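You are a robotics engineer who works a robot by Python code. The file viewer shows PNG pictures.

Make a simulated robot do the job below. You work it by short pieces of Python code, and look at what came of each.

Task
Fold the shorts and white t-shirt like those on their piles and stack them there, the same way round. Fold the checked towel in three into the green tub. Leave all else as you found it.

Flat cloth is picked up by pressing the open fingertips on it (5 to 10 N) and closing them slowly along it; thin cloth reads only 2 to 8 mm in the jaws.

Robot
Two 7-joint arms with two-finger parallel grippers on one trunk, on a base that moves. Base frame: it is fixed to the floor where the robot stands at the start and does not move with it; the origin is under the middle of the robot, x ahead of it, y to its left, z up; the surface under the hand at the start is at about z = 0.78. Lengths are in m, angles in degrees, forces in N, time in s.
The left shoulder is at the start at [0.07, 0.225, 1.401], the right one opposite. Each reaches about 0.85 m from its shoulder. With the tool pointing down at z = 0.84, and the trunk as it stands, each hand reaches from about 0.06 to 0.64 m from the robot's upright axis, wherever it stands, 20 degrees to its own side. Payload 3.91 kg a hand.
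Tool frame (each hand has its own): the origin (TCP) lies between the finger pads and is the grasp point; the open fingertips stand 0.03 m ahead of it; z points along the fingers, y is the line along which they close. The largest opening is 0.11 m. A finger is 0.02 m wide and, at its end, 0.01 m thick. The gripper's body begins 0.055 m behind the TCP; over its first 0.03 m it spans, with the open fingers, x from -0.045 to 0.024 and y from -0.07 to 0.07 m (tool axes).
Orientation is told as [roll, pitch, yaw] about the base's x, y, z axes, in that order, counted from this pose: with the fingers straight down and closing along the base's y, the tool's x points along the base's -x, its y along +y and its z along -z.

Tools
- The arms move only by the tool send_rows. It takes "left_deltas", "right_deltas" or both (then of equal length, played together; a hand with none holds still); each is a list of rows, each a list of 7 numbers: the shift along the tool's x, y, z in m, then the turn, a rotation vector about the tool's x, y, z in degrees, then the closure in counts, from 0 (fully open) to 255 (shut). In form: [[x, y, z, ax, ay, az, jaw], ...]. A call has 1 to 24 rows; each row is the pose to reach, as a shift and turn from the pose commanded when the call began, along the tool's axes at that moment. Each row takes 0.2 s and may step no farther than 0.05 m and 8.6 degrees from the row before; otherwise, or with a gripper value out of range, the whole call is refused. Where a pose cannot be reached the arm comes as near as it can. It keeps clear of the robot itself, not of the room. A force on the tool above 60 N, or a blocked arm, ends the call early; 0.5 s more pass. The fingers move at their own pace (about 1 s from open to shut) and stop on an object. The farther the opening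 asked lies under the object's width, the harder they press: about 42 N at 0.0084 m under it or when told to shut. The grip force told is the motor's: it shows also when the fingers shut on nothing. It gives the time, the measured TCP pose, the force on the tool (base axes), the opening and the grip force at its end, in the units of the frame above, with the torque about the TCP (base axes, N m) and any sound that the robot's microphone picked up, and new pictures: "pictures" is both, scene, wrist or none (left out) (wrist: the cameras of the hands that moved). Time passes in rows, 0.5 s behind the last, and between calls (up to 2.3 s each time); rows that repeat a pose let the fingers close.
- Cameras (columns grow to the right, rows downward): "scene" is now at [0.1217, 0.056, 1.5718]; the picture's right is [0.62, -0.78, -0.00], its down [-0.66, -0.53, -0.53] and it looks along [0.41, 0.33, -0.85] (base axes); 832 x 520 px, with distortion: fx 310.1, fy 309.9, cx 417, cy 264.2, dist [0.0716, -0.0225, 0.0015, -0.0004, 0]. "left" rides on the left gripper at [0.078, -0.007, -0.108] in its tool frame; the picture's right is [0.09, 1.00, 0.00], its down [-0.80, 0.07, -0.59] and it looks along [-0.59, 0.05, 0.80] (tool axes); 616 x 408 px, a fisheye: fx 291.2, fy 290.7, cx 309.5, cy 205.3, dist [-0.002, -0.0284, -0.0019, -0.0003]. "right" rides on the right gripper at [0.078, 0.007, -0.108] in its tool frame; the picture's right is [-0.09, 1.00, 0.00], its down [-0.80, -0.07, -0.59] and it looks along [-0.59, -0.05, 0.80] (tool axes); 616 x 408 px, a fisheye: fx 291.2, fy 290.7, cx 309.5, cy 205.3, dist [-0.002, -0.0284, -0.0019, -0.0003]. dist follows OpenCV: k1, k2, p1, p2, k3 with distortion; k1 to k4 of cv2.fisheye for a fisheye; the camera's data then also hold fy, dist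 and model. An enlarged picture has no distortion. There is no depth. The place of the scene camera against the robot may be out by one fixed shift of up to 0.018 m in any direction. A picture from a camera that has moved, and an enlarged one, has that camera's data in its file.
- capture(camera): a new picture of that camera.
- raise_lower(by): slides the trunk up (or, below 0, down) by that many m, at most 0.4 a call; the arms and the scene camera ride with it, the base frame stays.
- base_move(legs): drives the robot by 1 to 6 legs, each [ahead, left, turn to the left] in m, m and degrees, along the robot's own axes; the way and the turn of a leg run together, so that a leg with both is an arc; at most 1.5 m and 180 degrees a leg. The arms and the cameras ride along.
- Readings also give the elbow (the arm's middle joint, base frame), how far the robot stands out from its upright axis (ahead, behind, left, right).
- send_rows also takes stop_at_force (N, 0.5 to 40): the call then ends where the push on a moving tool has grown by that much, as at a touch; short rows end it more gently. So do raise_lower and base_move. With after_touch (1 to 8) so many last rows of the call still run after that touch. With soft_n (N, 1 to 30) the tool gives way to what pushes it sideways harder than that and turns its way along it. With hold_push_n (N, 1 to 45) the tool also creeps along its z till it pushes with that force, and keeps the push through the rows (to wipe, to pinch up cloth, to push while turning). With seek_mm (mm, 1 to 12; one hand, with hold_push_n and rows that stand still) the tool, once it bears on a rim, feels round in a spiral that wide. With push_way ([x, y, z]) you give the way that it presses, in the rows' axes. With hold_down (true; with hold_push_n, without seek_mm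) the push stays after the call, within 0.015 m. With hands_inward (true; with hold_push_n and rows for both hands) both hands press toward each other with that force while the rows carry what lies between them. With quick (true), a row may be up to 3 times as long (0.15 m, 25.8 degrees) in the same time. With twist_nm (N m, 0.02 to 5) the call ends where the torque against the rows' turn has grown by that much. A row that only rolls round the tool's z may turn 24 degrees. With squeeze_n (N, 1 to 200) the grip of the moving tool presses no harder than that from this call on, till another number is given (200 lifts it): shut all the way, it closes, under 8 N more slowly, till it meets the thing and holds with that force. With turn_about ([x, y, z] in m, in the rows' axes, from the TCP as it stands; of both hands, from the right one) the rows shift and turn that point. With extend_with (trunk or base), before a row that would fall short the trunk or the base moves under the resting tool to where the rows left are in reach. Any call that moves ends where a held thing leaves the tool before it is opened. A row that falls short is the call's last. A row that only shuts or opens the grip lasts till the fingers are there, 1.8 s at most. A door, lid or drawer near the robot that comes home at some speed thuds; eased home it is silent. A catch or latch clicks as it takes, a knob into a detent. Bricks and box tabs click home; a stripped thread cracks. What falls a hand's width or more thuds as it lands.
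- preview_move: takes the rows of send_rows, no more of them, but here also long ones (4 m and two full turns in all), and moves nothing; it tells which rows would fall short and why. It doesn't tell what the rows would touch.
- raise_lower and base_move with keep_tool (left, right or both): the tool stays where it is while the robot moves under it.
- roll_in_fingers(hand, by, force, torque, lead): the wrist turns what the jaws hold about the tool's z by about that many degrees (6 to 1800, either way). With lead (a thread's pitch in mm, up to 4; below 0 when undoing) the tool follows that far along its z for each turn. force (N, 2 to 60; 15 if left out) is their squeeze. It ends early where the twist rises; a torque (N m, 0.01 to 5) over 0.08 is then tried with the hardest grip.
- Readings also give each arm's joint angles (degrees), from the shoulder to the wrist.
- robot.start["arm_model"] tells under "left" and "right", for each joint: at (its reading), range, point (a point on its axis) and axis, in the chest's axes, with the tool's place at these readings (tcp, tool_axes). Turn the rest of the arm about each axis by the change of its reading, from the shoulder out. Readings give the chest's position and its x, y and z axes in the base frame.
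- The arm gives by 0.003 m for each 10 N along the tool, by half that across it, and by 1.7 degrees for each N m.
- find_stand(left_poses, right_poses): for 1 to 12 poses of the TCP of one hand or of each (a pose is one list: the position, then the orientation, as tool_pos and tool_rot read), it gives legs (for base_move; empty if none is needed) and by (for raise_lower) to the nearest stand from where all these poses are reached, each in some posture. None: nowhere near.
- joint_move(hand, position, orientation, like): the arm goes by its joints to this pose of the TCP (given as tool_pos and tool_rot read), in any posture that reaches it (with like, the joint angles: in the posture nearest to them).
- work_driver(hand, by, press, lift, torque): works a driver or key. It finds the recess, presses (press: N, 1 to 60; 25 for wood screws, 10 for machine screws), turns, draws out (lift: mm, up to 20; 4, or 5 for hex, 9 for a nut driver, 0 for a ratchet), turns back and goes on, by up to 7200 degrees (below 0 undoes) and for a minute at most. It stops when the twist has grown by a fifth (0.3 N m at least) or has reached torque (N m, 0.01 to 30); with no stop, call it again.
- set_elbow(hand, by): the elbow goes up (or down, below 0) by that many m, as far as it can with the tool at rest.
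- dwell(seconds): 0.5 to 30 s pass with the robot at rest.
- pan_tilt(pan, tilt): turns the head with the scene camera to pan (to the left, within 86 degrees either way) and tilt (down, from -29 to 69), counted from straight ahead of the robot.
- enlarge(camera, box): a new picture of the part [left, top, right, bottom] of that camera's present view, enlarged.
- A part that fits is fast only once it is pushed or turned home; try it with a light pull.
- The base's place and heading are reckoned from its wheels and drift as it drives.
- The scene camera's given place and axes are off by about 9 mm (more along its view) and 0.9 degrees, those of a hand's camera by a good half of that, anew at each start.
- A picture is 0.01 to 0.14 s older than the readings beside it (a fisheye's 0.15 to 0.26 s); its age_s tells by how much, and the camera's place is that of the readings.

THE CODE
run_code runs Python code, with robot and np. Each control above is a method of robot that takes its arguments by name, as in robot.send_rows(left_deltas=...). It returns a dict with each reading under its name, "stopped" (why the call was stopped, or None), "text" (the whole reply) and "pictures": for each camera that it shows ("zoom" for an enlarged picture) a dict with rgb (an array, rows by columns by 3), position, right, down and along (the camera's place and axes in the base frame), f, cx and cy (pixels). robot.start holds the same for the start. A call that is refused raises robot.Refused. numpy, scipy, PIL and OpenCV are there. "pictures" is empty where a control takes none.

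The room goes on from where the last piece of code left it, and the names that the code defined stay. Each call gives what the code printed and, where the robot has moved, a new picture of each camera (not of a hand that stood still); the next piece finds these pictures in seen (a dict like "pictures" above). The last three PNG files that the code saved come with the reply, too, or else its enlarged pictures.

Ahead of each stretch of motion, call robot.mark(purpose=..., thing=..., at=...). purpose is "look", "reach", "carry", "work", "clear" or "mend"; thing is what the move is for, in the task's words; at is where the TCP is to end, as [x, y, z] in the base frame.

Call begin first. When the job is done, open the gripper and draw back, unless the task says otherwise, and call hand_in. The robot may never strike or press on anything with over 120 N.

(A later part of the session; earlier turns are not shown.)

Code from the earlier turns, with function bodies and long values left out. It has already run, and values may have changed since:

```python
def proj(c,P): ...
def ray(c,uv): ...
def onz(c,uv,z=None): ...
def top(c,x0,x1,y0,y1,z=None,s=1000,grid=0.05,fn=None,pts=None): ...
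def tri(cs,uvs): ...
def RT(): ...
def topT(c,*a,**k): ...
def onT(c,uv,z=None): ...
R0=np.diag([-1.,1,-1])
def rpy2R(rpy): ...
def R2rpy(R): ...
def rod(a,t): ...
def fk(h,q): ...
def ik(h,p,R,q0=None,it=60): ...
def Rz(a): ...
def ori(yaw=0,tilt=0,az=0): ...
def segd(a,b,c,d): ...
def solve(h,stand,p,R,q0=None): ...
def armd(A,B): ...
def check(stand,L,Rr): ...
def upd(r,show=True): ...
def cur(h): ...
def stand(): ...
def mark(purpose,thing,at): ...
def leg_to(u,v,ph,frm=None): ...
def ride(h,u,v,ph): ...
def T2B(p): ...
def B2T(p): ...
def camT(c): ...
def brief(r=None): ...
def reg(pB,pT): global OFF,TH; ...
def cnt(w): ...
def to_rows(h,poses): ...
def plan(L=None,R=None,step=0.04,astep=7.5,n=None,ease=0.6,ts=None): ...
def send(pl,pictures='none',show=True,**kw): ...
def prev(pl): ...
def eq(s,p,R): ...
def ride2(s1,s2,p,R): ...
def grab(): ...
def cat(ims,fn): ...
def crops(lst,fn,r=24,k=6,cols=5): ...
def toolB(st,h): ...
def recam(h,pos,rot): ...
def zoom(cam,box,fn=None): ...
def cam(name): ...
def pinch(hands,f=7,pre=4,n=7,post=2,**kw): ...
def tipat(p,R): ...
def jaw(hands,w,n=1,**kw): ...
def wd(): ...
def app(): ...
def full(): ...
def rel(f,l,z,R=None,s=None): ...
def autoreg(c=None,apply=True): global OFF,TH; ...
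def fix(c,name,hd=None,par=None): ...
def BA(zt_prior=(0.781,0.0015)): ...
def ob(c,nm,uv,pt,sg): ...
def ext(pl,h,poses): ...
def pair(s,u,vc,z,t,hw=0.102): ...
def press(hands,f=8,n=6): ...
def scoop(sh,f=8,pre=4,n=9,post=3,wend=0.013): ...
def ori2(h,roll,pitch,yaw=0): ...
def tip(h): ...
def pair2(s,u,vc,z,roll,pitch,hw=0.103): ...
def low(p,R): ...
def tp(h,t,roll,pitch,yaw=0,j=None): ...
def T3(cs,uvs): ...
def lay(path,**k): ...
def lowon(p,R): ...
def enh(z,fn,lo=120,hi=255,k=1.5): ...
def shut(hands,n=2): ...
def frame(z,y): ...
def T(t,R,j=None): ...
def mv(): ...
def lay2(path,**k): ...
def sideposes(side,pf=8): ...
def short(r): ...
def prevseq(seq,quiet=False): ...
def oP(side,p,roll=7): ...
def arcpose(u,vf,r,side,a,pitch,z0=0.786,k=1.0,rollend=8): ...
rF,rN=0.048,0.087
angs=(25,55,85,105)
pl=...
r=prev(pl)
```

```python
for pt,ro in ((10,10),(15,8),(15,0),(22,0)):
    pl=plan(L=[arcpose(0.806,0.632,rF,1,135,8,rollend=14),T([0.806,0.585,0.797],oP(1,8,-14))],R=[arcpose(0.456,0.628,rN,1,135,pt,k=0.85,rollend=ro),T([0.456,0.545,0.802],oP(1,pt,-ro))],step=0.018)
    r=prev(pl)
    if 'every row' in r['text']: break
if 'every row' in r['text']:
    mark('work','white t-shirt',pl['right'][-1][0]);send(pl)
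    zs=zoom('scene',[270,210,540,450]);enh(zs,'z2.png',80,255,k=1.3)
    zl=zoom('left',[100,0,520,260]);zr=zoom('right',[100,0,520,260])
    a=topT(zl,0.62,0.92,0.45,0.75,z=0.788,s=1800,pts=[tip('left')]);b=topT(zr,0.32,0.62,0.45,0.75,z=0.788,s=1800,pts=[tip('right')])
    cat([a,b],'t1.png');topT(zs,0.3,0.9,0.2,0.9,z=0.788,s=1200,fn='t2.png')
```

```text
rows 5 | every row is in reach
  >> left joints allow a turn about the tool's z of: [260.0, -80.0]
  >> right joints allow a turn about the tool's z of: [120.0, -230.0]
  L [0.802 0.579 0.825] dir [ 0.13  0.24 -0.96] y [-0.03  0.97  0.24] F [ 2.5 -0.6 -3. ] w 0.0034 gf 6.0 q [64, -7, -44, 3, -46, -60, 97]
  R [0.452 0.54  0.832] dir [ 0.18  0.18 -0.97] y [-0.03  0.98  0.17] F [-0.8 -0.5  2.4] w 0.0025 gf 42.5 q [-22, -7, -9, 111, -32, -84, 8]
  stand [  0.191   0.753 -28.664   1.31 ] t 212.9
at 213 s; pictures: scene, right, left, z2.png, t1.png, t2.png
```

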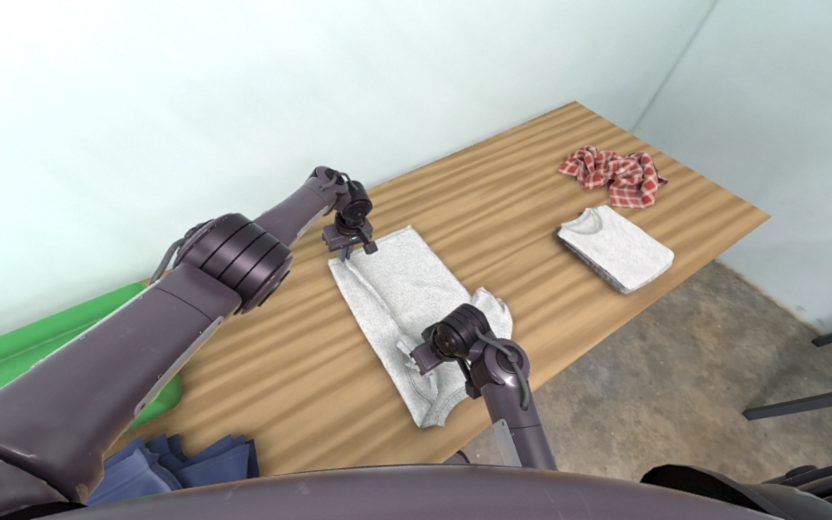

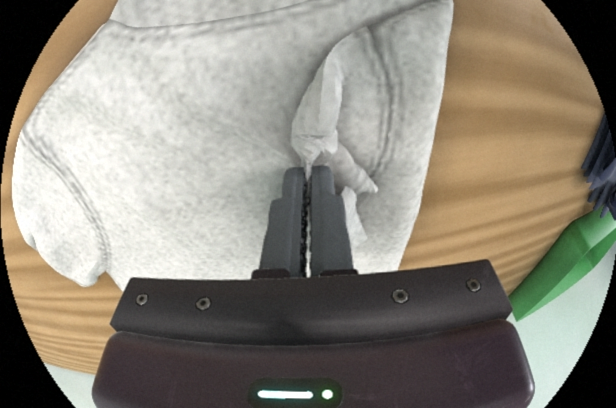

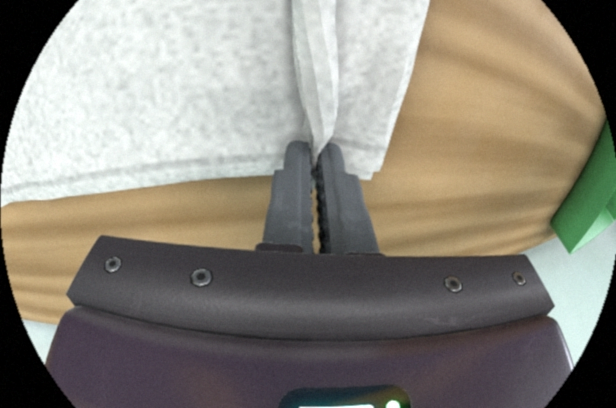

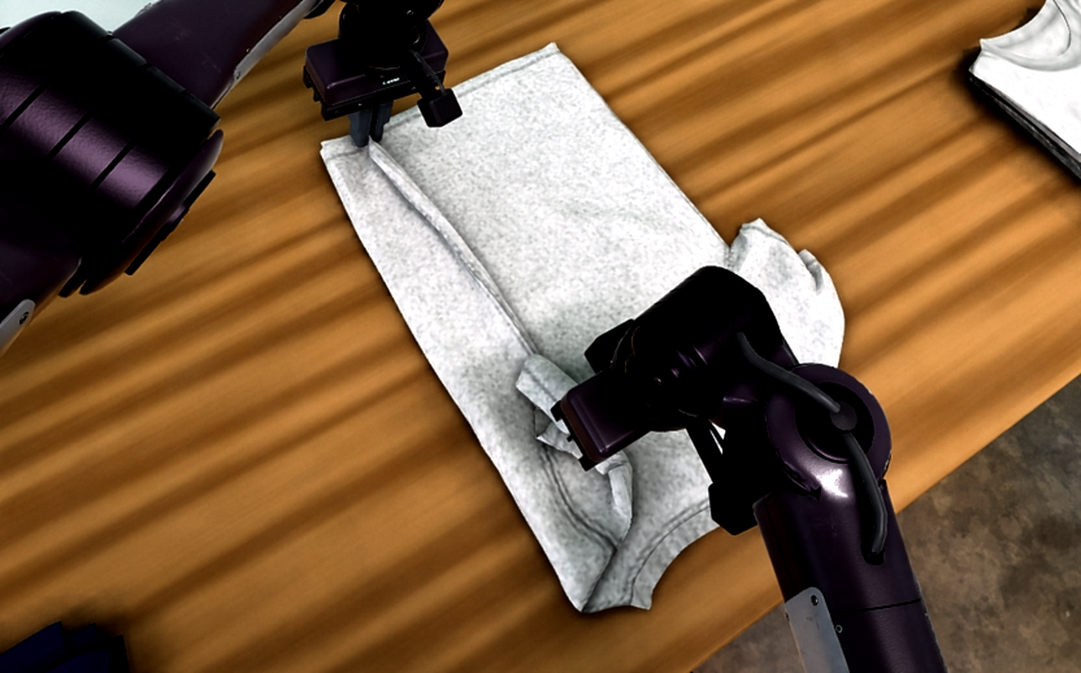

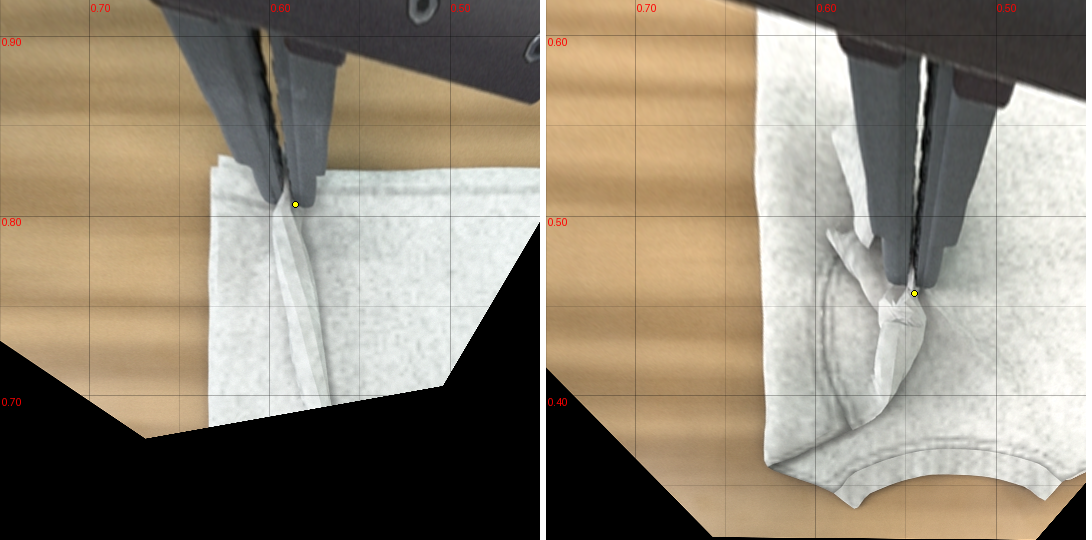

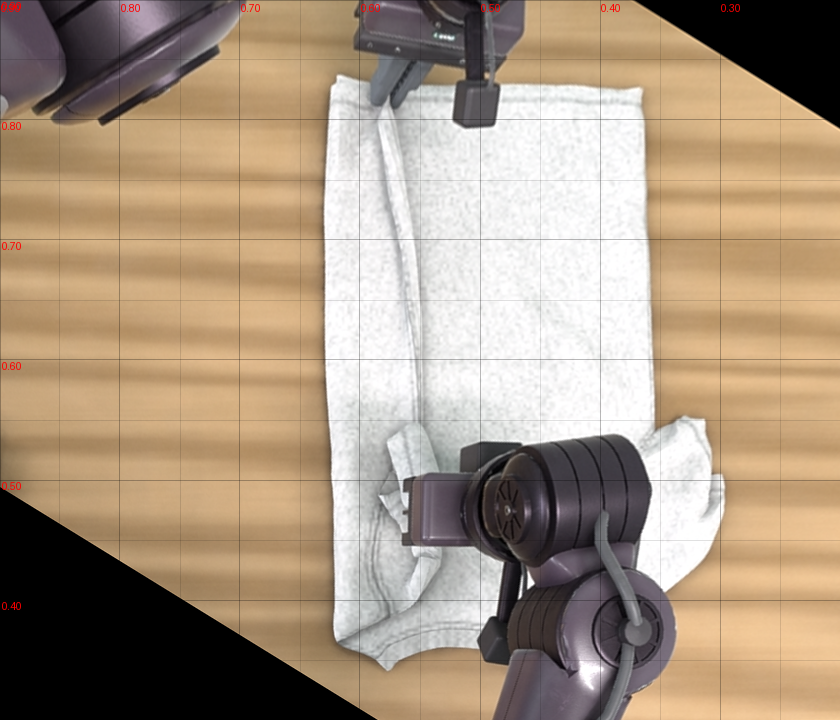

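```python
def mv(): return plan(L=[T([0.803,0.548,0.794],oP(1,10,0)),T([0.79,0.55,0.86],oP(1,14,5))],R=[T([0.456,0.50,0.797],oP(1,10,-6)),T([0.45,0.50,0.85],oP(1,18,0))],step=0.02)
r=prev(mv())
if 'every row' in r['text']:
    mark('clear','white t-shirt',mv()['right'][-1][0]);jaw(['left','right'],0.028);send(mv())
    zs=zoom('scene',[270,210,540,450]);enh(zs,'z2.png',80,255,k=1.3)
    zl=zoom('left',[100,0,520,260]);zr=zoom('right',[180,0,520,260]);enh(zr,'z1.png',60,255,k=1.4)
    a=topT(zl,0.62,0.92,0.45,0.75,z=0.788,s=1800,pts=[tip('left')]);b=topT(zr,0.32,0.62,0.42,0.72,z=0.79,s=1800,pts=[tip('right')])
    cat([a,b],'t1.png')
```

```text
rows 6 | every row is in reach
  >> left joints allow a turn about the tool's z of: [360.0, -170.0]
  >> right joints allow a turn about the tool's z of: [210.0, -280.0]
  L [0.782 0.552 0.889] dir [ 0.24 -0.08 -0.97] y [ 0.02  1.   -0.08] F [ 0.8  0.9 -3.1] w 0.0283 gf 0.2 q [47, 12, -40, 57, -68, -61, 124]
  R [0.44  0.5   0.878] dir [ 0.3   0.   -0.95] y [0. 1. 0.] F [-0.9 -0.1 -0.4] w 0.0283 gf 0.1 q [-24, 9, -15, 124, -26, -79, 16]
  stand [  0.191   0.753 -28.664   1.31 ] t 220.8
at 221 s; pictures: scene, right, left, z2.png, z1.png, t1.png
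```

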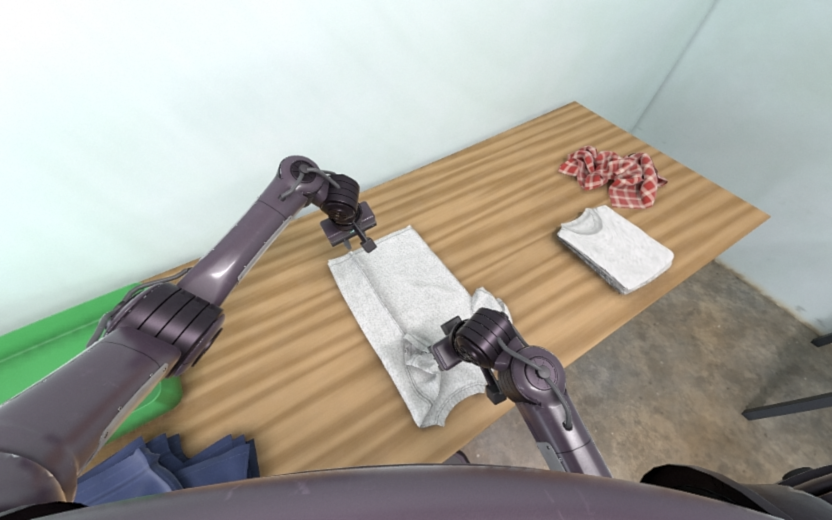

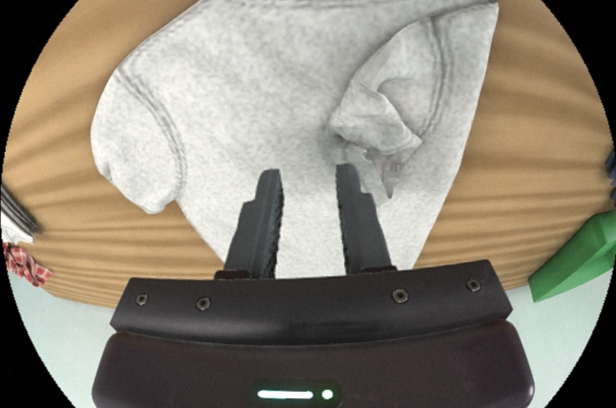

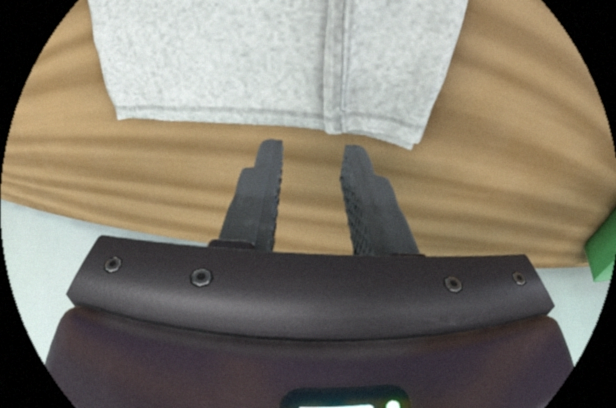

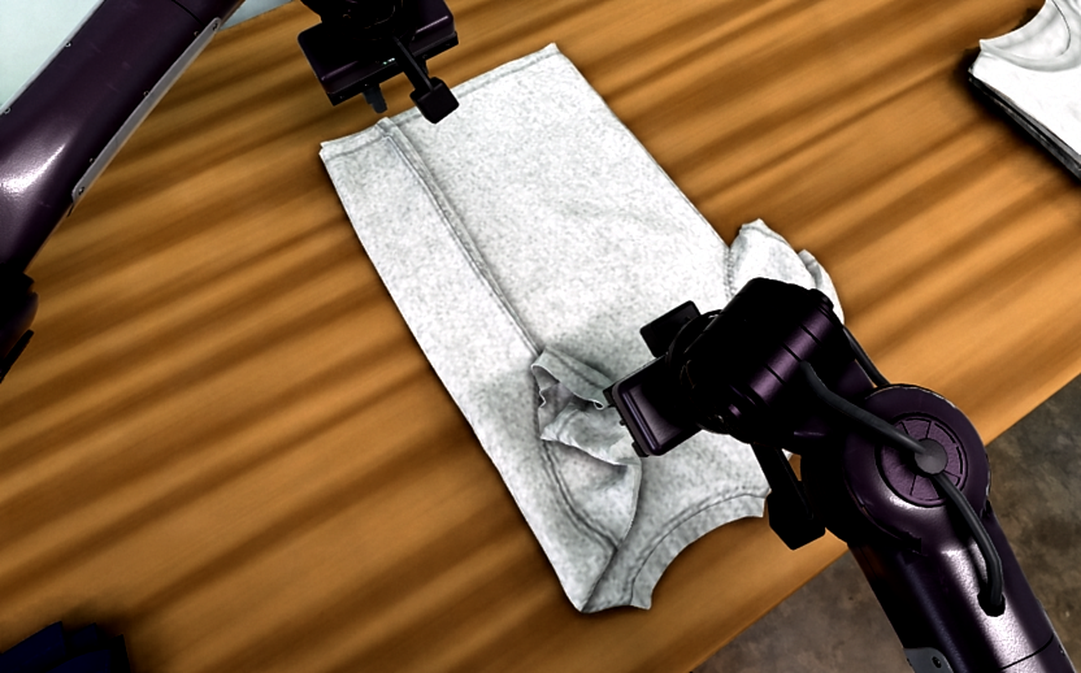

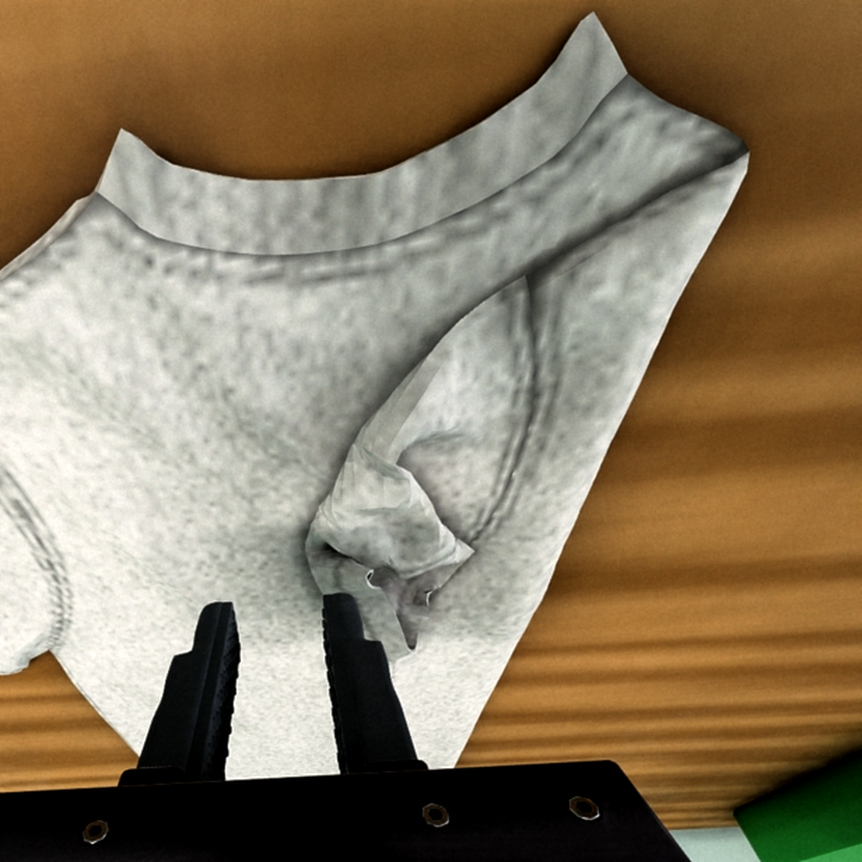

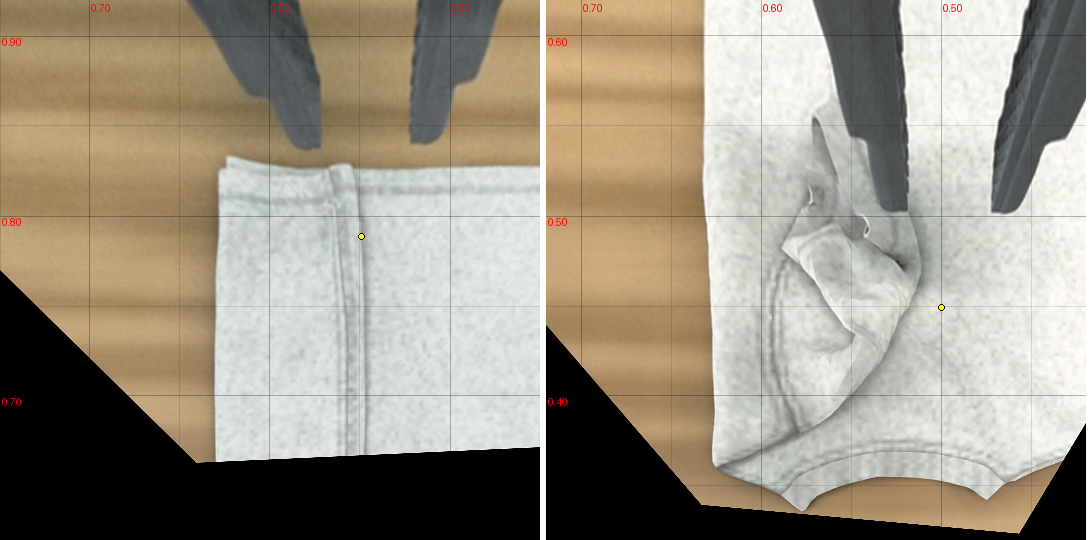

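```python
zr=zoom('right',[320,70,440,210]);enh(zr,'z1.png',60,245,k=1.4)
zs=zoom('scene',[390,325,455,390]);enh(zs,'z2.png',80,255,k=1.3);
```

```text
at 221 s; pictures: z1.png, z2.png
```

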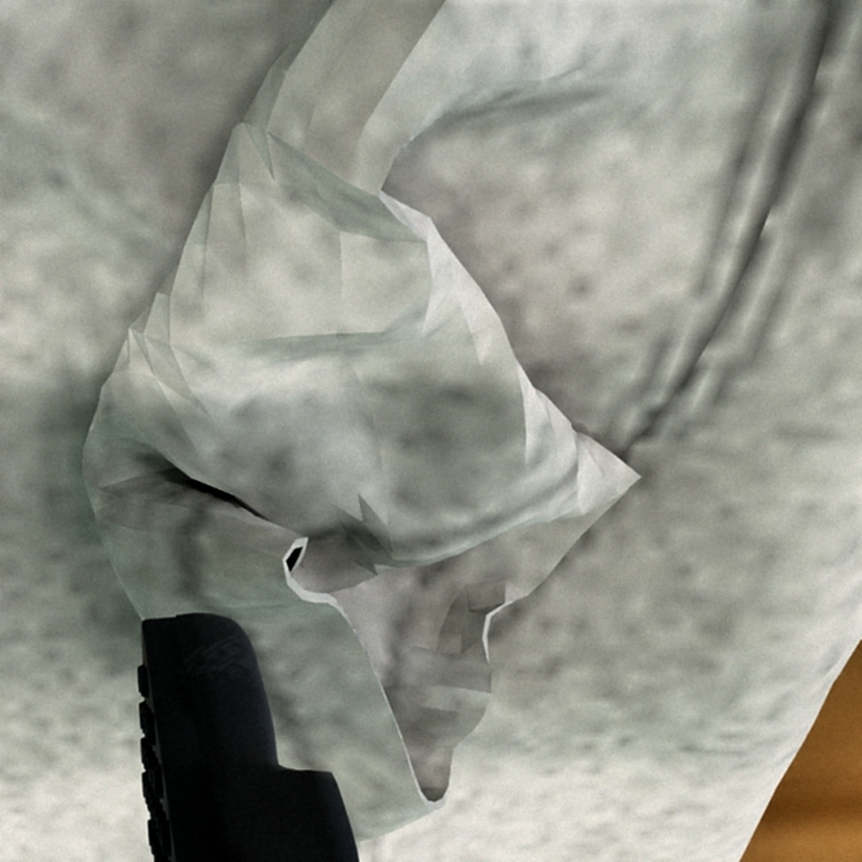

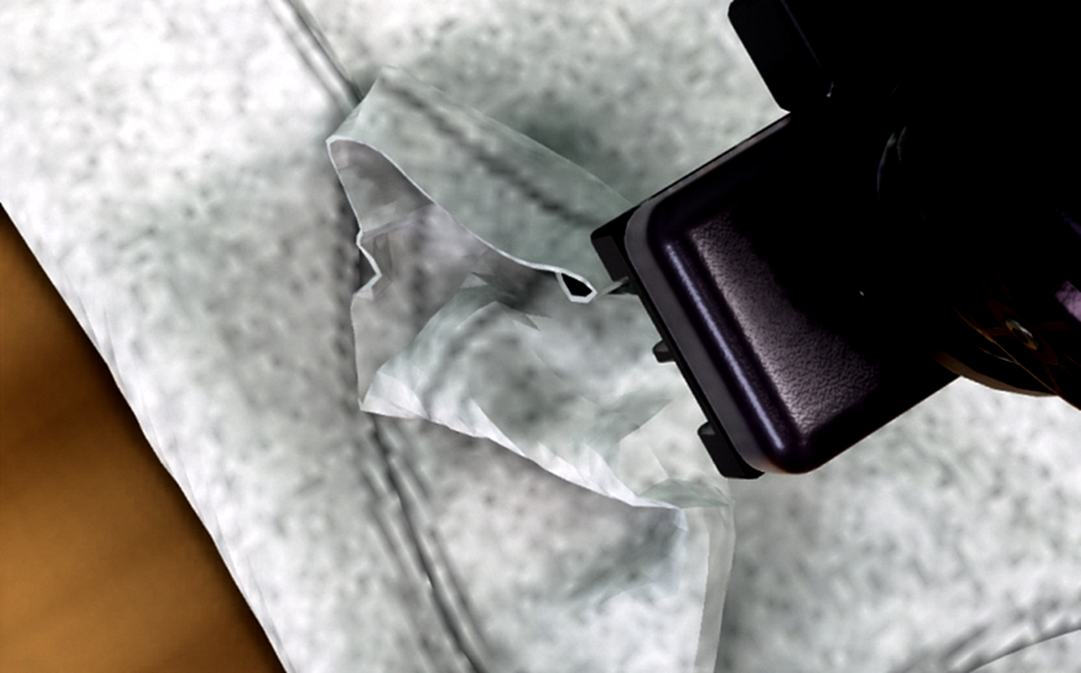

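```python
for nm,a,b in (('top corner',(362,409),(640,476)),('far corner',(332,140),(435,800)),('loop',(580,292),(293,558)),('notch',(378,278),(487,630)),('kink',(682,510),(382,190))):
    print(nm,T3([zs,zr],[np.array(a)/1.3,np.array(b)/1.4]))
```

```text
top corner (array([0.48 , 0.585, 0.795]), [0.0033, 0.0033])
far corner (array([0.531, 0.562, 0.809]), [0.0022, 0.0022])
loop (array([0.474, 0.535, 0.811]), [0.0029, 0.0029])
notch (array([0.502, 0.568, 0.8  ]), [0.0021, 0.0021])
kink (array([0.425, 0.541, 0.809]), [0.0034, 0.0034])
at 221 s; pictures: none, as the robot has not moved
```

```python
for yw in (-75,75):
    o=ori(0,8,0)@R0.T@ori(yw)
    A=[T([0.49,0.59,0.85],o,cnt(0.04)),T([0.492,0.609,0.81],o),T([0.492,0.609,0.789],o)]
    B=[T([0.488,0.54,0.789],o),T([0.48,0.485,0.791],o),T([0.47,0.46,0.85],o)]
    r=prev(plan(R=A+B,step=0.025))
    if 'every row' in r['text']: break
if 'every row' in r['text']:
    mark('mend','white t-shirt',B[0][0])
    send(plan(R=A,step=0.03),show=False);send(plan(R=B[:1],step=0.015,ease=0.3))
    zs=zoom('scene',[370,300,500,420]);enh(zs,'z2.png',80,255,k=1.2);zr=zoom('right',[160,30,460,270]);enh(zr,'z1.png',60,255,k=1.3)
```

```text
rows 24 | every row is in reach
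  >> right joints allow a turn about the tool's z of: [140.0, -360.0]
  L [0.782 0.552 0.889] dir [ 0.24 -0.08 -0.97] y [ 0.02  1.   -0.08] F [ 0.6  1.8 -3.8] w 0.0283 gf 0.1 q [47, 12, -40, 57, -68, -61, 124]
  R [0.484 0.54  0.819] dir [ 0.14  0.   -0.99] y [0.96 0.26 0.14] F [-0.5  1.2  2.5] w 0.0393 gf 0.0 q [-10, 7, -34, 105, 10, -84, 70]
  stand [  0.191   0.753 -28.664   1.31 ] t 225.6
at 226 s; pictures: scene, right, z2.png, z1.png
```

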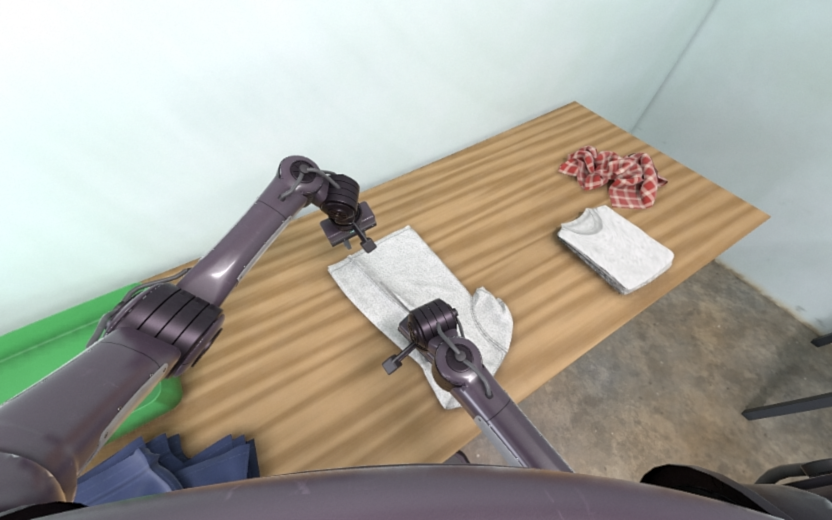

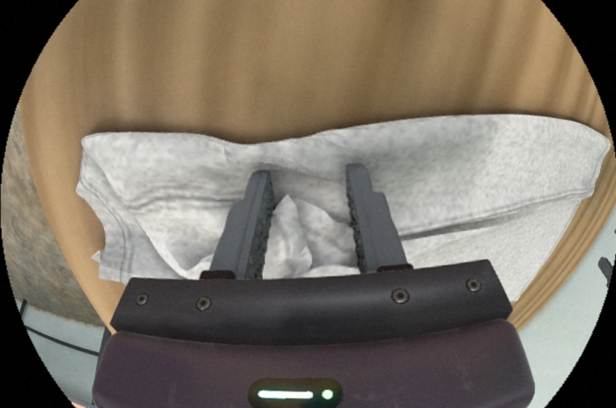

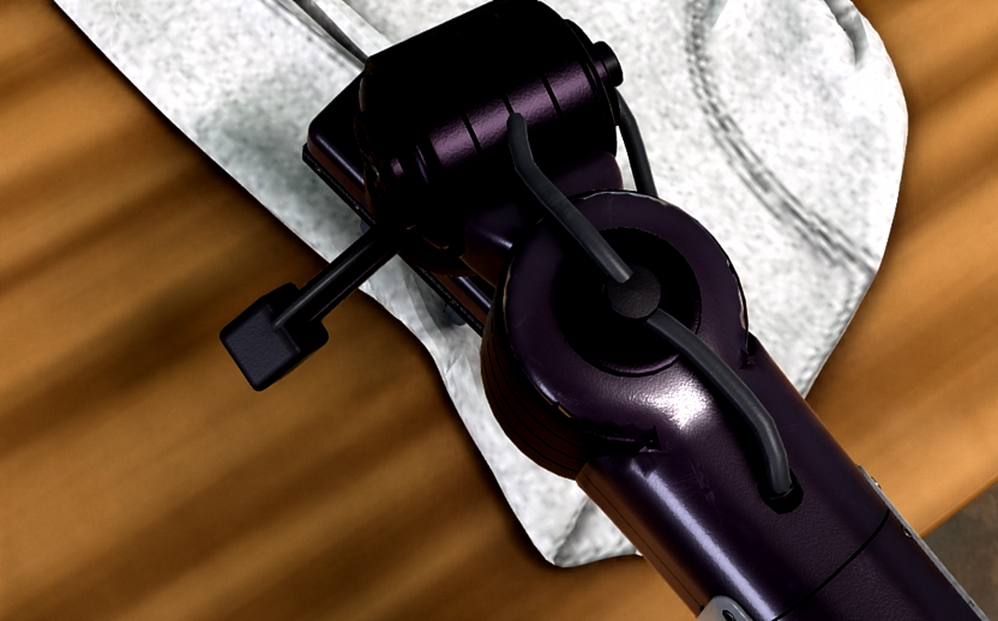

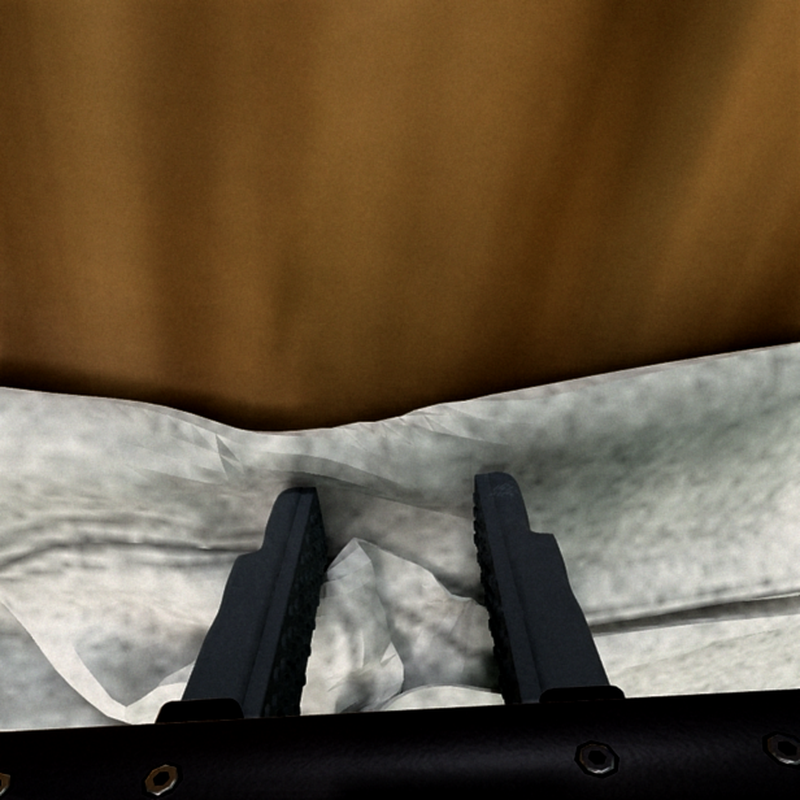

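```python
mark('mend','white t-shirt',T([0.492,0.611,0.789],o)[0])
send(plan(R=[T([0.492,0.611,0.7885],o)],step=0.015,ease=0.3),show=False)
send(plan(R=[T([0.485,0.612,0.86],o)],step=0.025))
zs=zoom('scene',[270,210,540,450]);enh(zs,'z2.png',80,255,k=1.3);zr=zoom('right',[100,0,520,270]);enh(zr,'z1.png',60,255,k=1.3)
cat([topT(zr,0.3,0.7,0.4,0.75,z=0.788,s=1600),topT(zs,0.3,0.9,0.25,0.75,z=0.788,s=1200)],'t1.png')
```

```text
>> right joints allow a turn about the tool's z of: [130.0, -200.0]
  L [0.782 0.552 0.889] dir [ 0.24 -0.08 -0.97] y [ 0.02  1.   -0.08] F [ 1.   1.6 -2.9] w 0.0283 gf 0.1 q [47, 12, -40, 57, -68, -61, 124]
  R [0.48  0.612 0.889] dir [ 0.14 -0.   -0.99] y [0.96 0.26 0.14] F [-0.7 -0.5 -2.2] w 0.0393 gf 0.1 q [-2, 11, -51, 114, 14, -96, 85]
  stand [  0.191   0.753 -28.664   1.309] t 228.4
at 228 s; pictures: scene, right, z2.png, z1.png, t1.png
```

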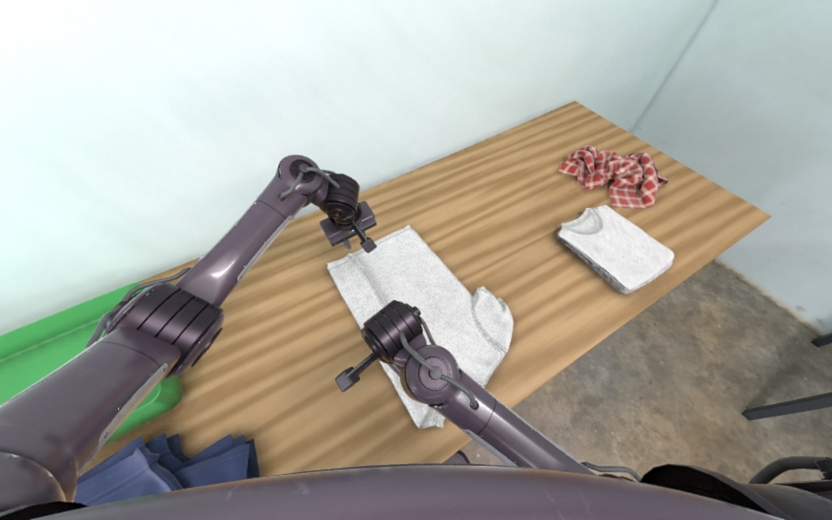

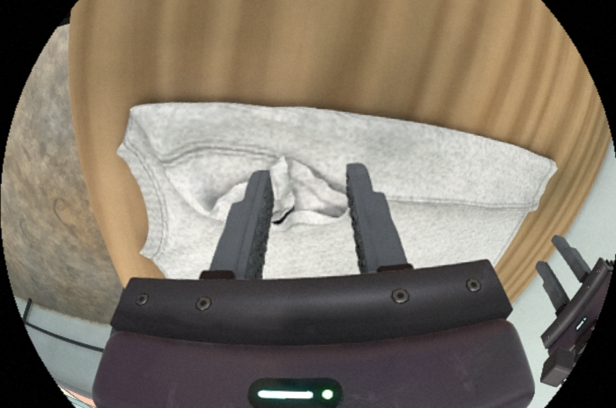

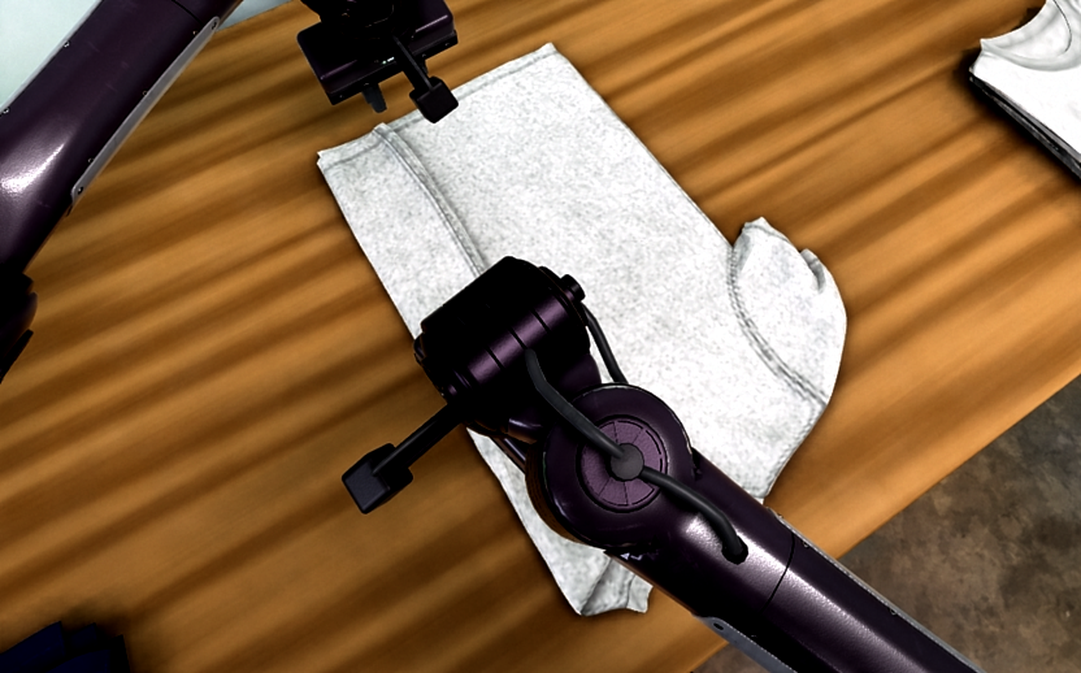

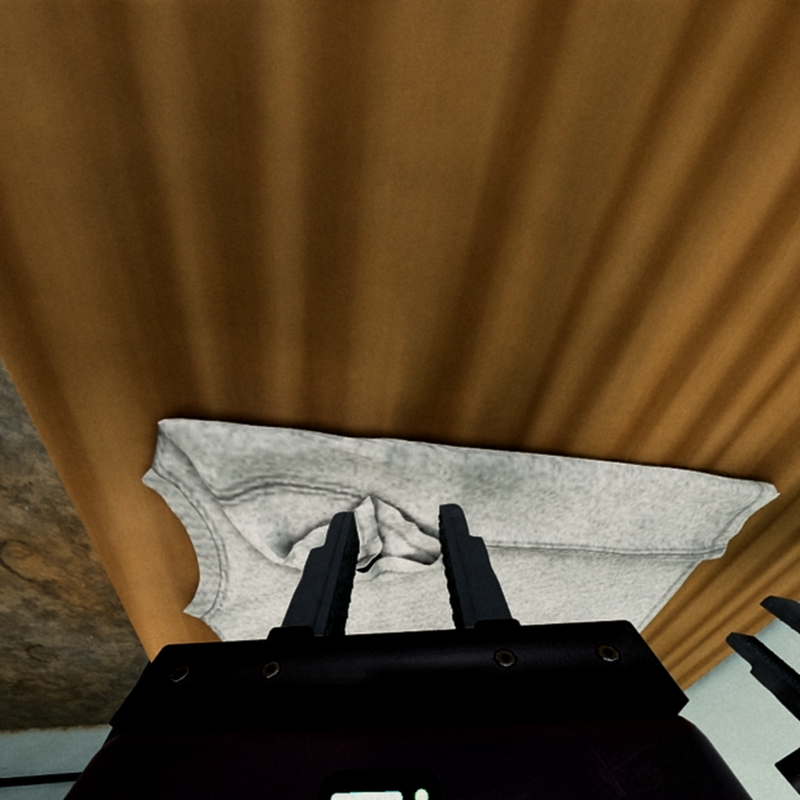

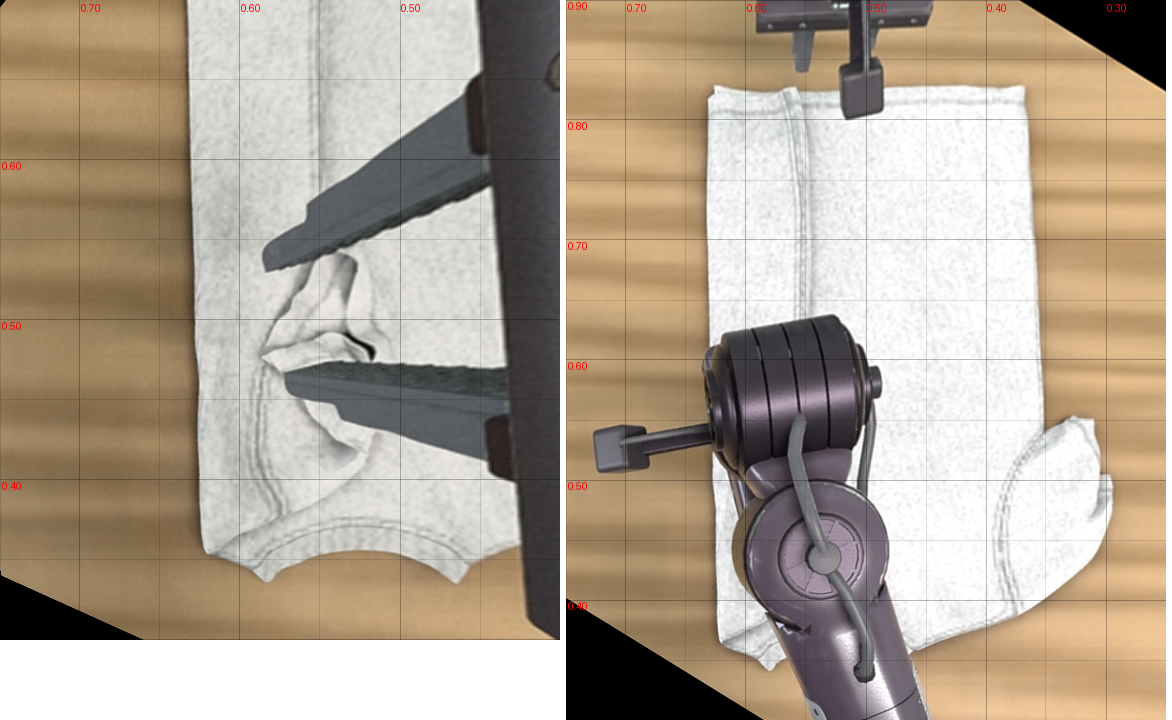

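```python
o=ori(-75)
mark('mend','white t-shirt',T([0.476,0.574,0.7925],o)[0])
pl=plan(R=[T([0.477,0.576,0.825],o,cnt(0.03)),T([0.476,0.574,0.7925],o)],step=0.02)
r=prev(ext(pl,0,{'right':[T([0.47,0.535,0.84],o)[:2],T([0.461,0.487,0.80],ori(-75,12,90))[:2]]}))
if 'every row' in r['text']:
    send(pl,show=False);zoom('right',[215,75,415,255],'z1.png')
    shut(['right']);zoom('right',[215,75,415,255],'z2.png')
```

```text
rows 7 | every row is in reach
  >> right joints allow a turn about the tool's z of: [150.0, -210.0]
  L [0.782 0.552 0.889] dir [ 0.24 -0.08 -0.97] y [ 0.02  1.   -0.08] F [ 1.   1.2 -3. ] w 0.0283 gf 0.0 q [47, 12, -40, 57, -68, -61, 124]
  R [0.477 0.574 0.822] dir [ 0. -0. -1.] y [0.96 0.27 0.  ] F [-1.1  0.2  1.6] w 0.0029 gf 8.8 q [-5, 6, -41, 102, 12, -94, 75]
  stand [  0.191   0.753 -28.664   1.31 ] t 235.1
at 235 s; pictures: scene, right, z1.png, z2.png
```

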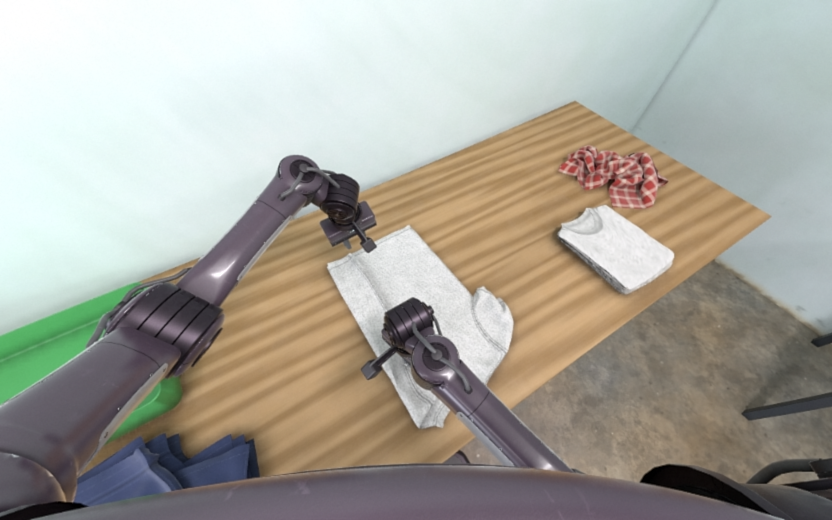

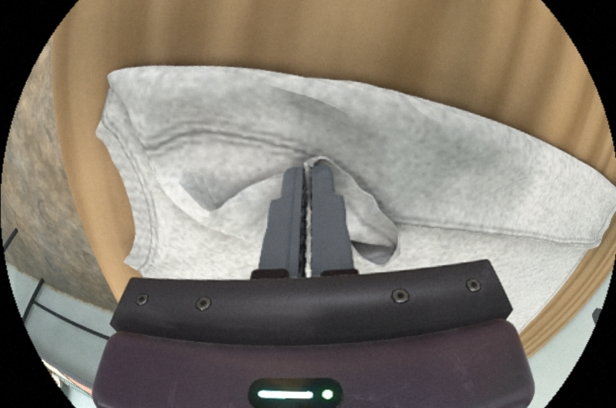

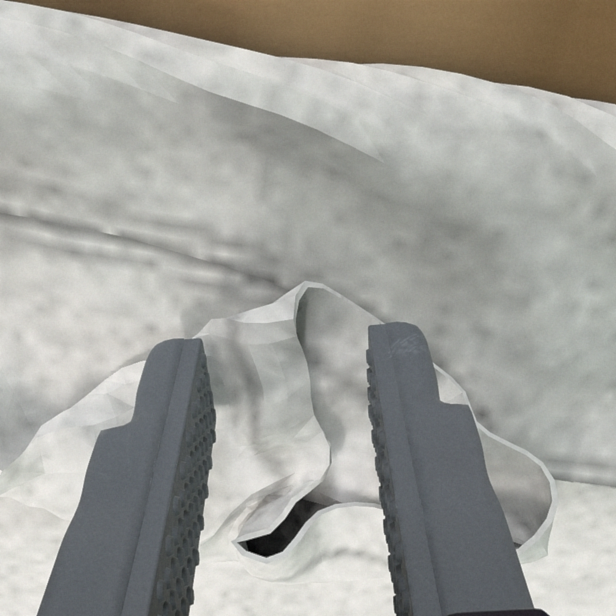

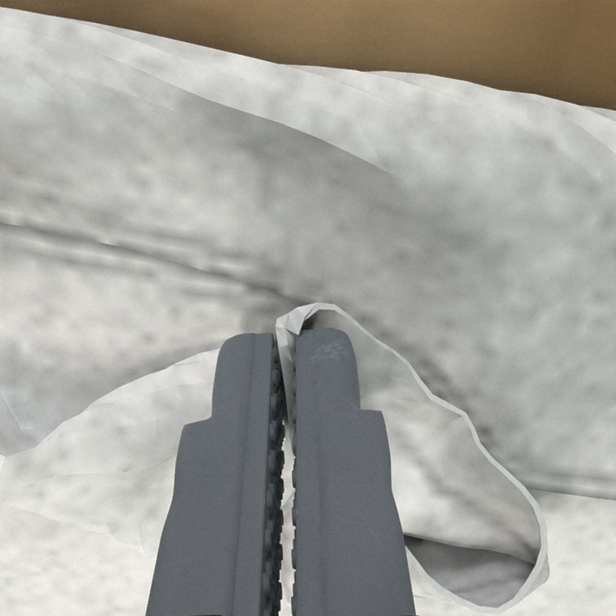

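```python
for tl_ in (30,22,12):
    o2=ori(-75,tl_,95)
    pl=plan(R=[T([0.472,0.555,0.825],ori(-75,tl_*.3,95)),T([0.466,0.52,0.83],ori(-75,tl_*.7,95)),T([0.462,0.493,0.812],o2)],step=0.018)
    r=prev(pl)
    if 'every row' in r['text']:
        mark('mend','white t-shirt',pl['right'][-1][0]);send(pl);break
zr=zoom('right',[160,30,460,270]);enh(zr,'z1.png',60,255,k=1.3)
zs=zoom('scene',[370,300,500,420]);enh(zs,'z2.png',80,255,k=1.2);
```

```text
rows 7 | right hand would fall short: row 6, 7 (row 6: the arm would meet the robot's body; short by 0.009 m and 2.0 degrees; another posture of the arm reaches the last pose; with extend_with the robot looks for a place from which the rows are in reach)
rows 7 | every row is in reach
  >> right joints allow a turn about the tool's z of: [170.0, 0.0]
  L [0.782 0.552 0.889] dir [ 0.24 -0.08 -0.97] y [ 0.02  1.   -0.08] F [ 1.5  1.4 -2.3] w 0.0283 gf 0.0 q [47, 12, -40, 57, -68, -61, 124]
  R [0.463 0.481 0.84 ] dir [-0.03  0.38 -0.92] y [0.97 0.25 0.06] F [ 0.2 -0.2  2.2] w 0.0029 gf 8.3 q [-5, -9, -10, 99, 38, -108, 19]
  stand [  0.191   0.753 -28.664   1.31 ] t 237.7
at 238 s; pictures: scene, right, z1.png, z2.png
```

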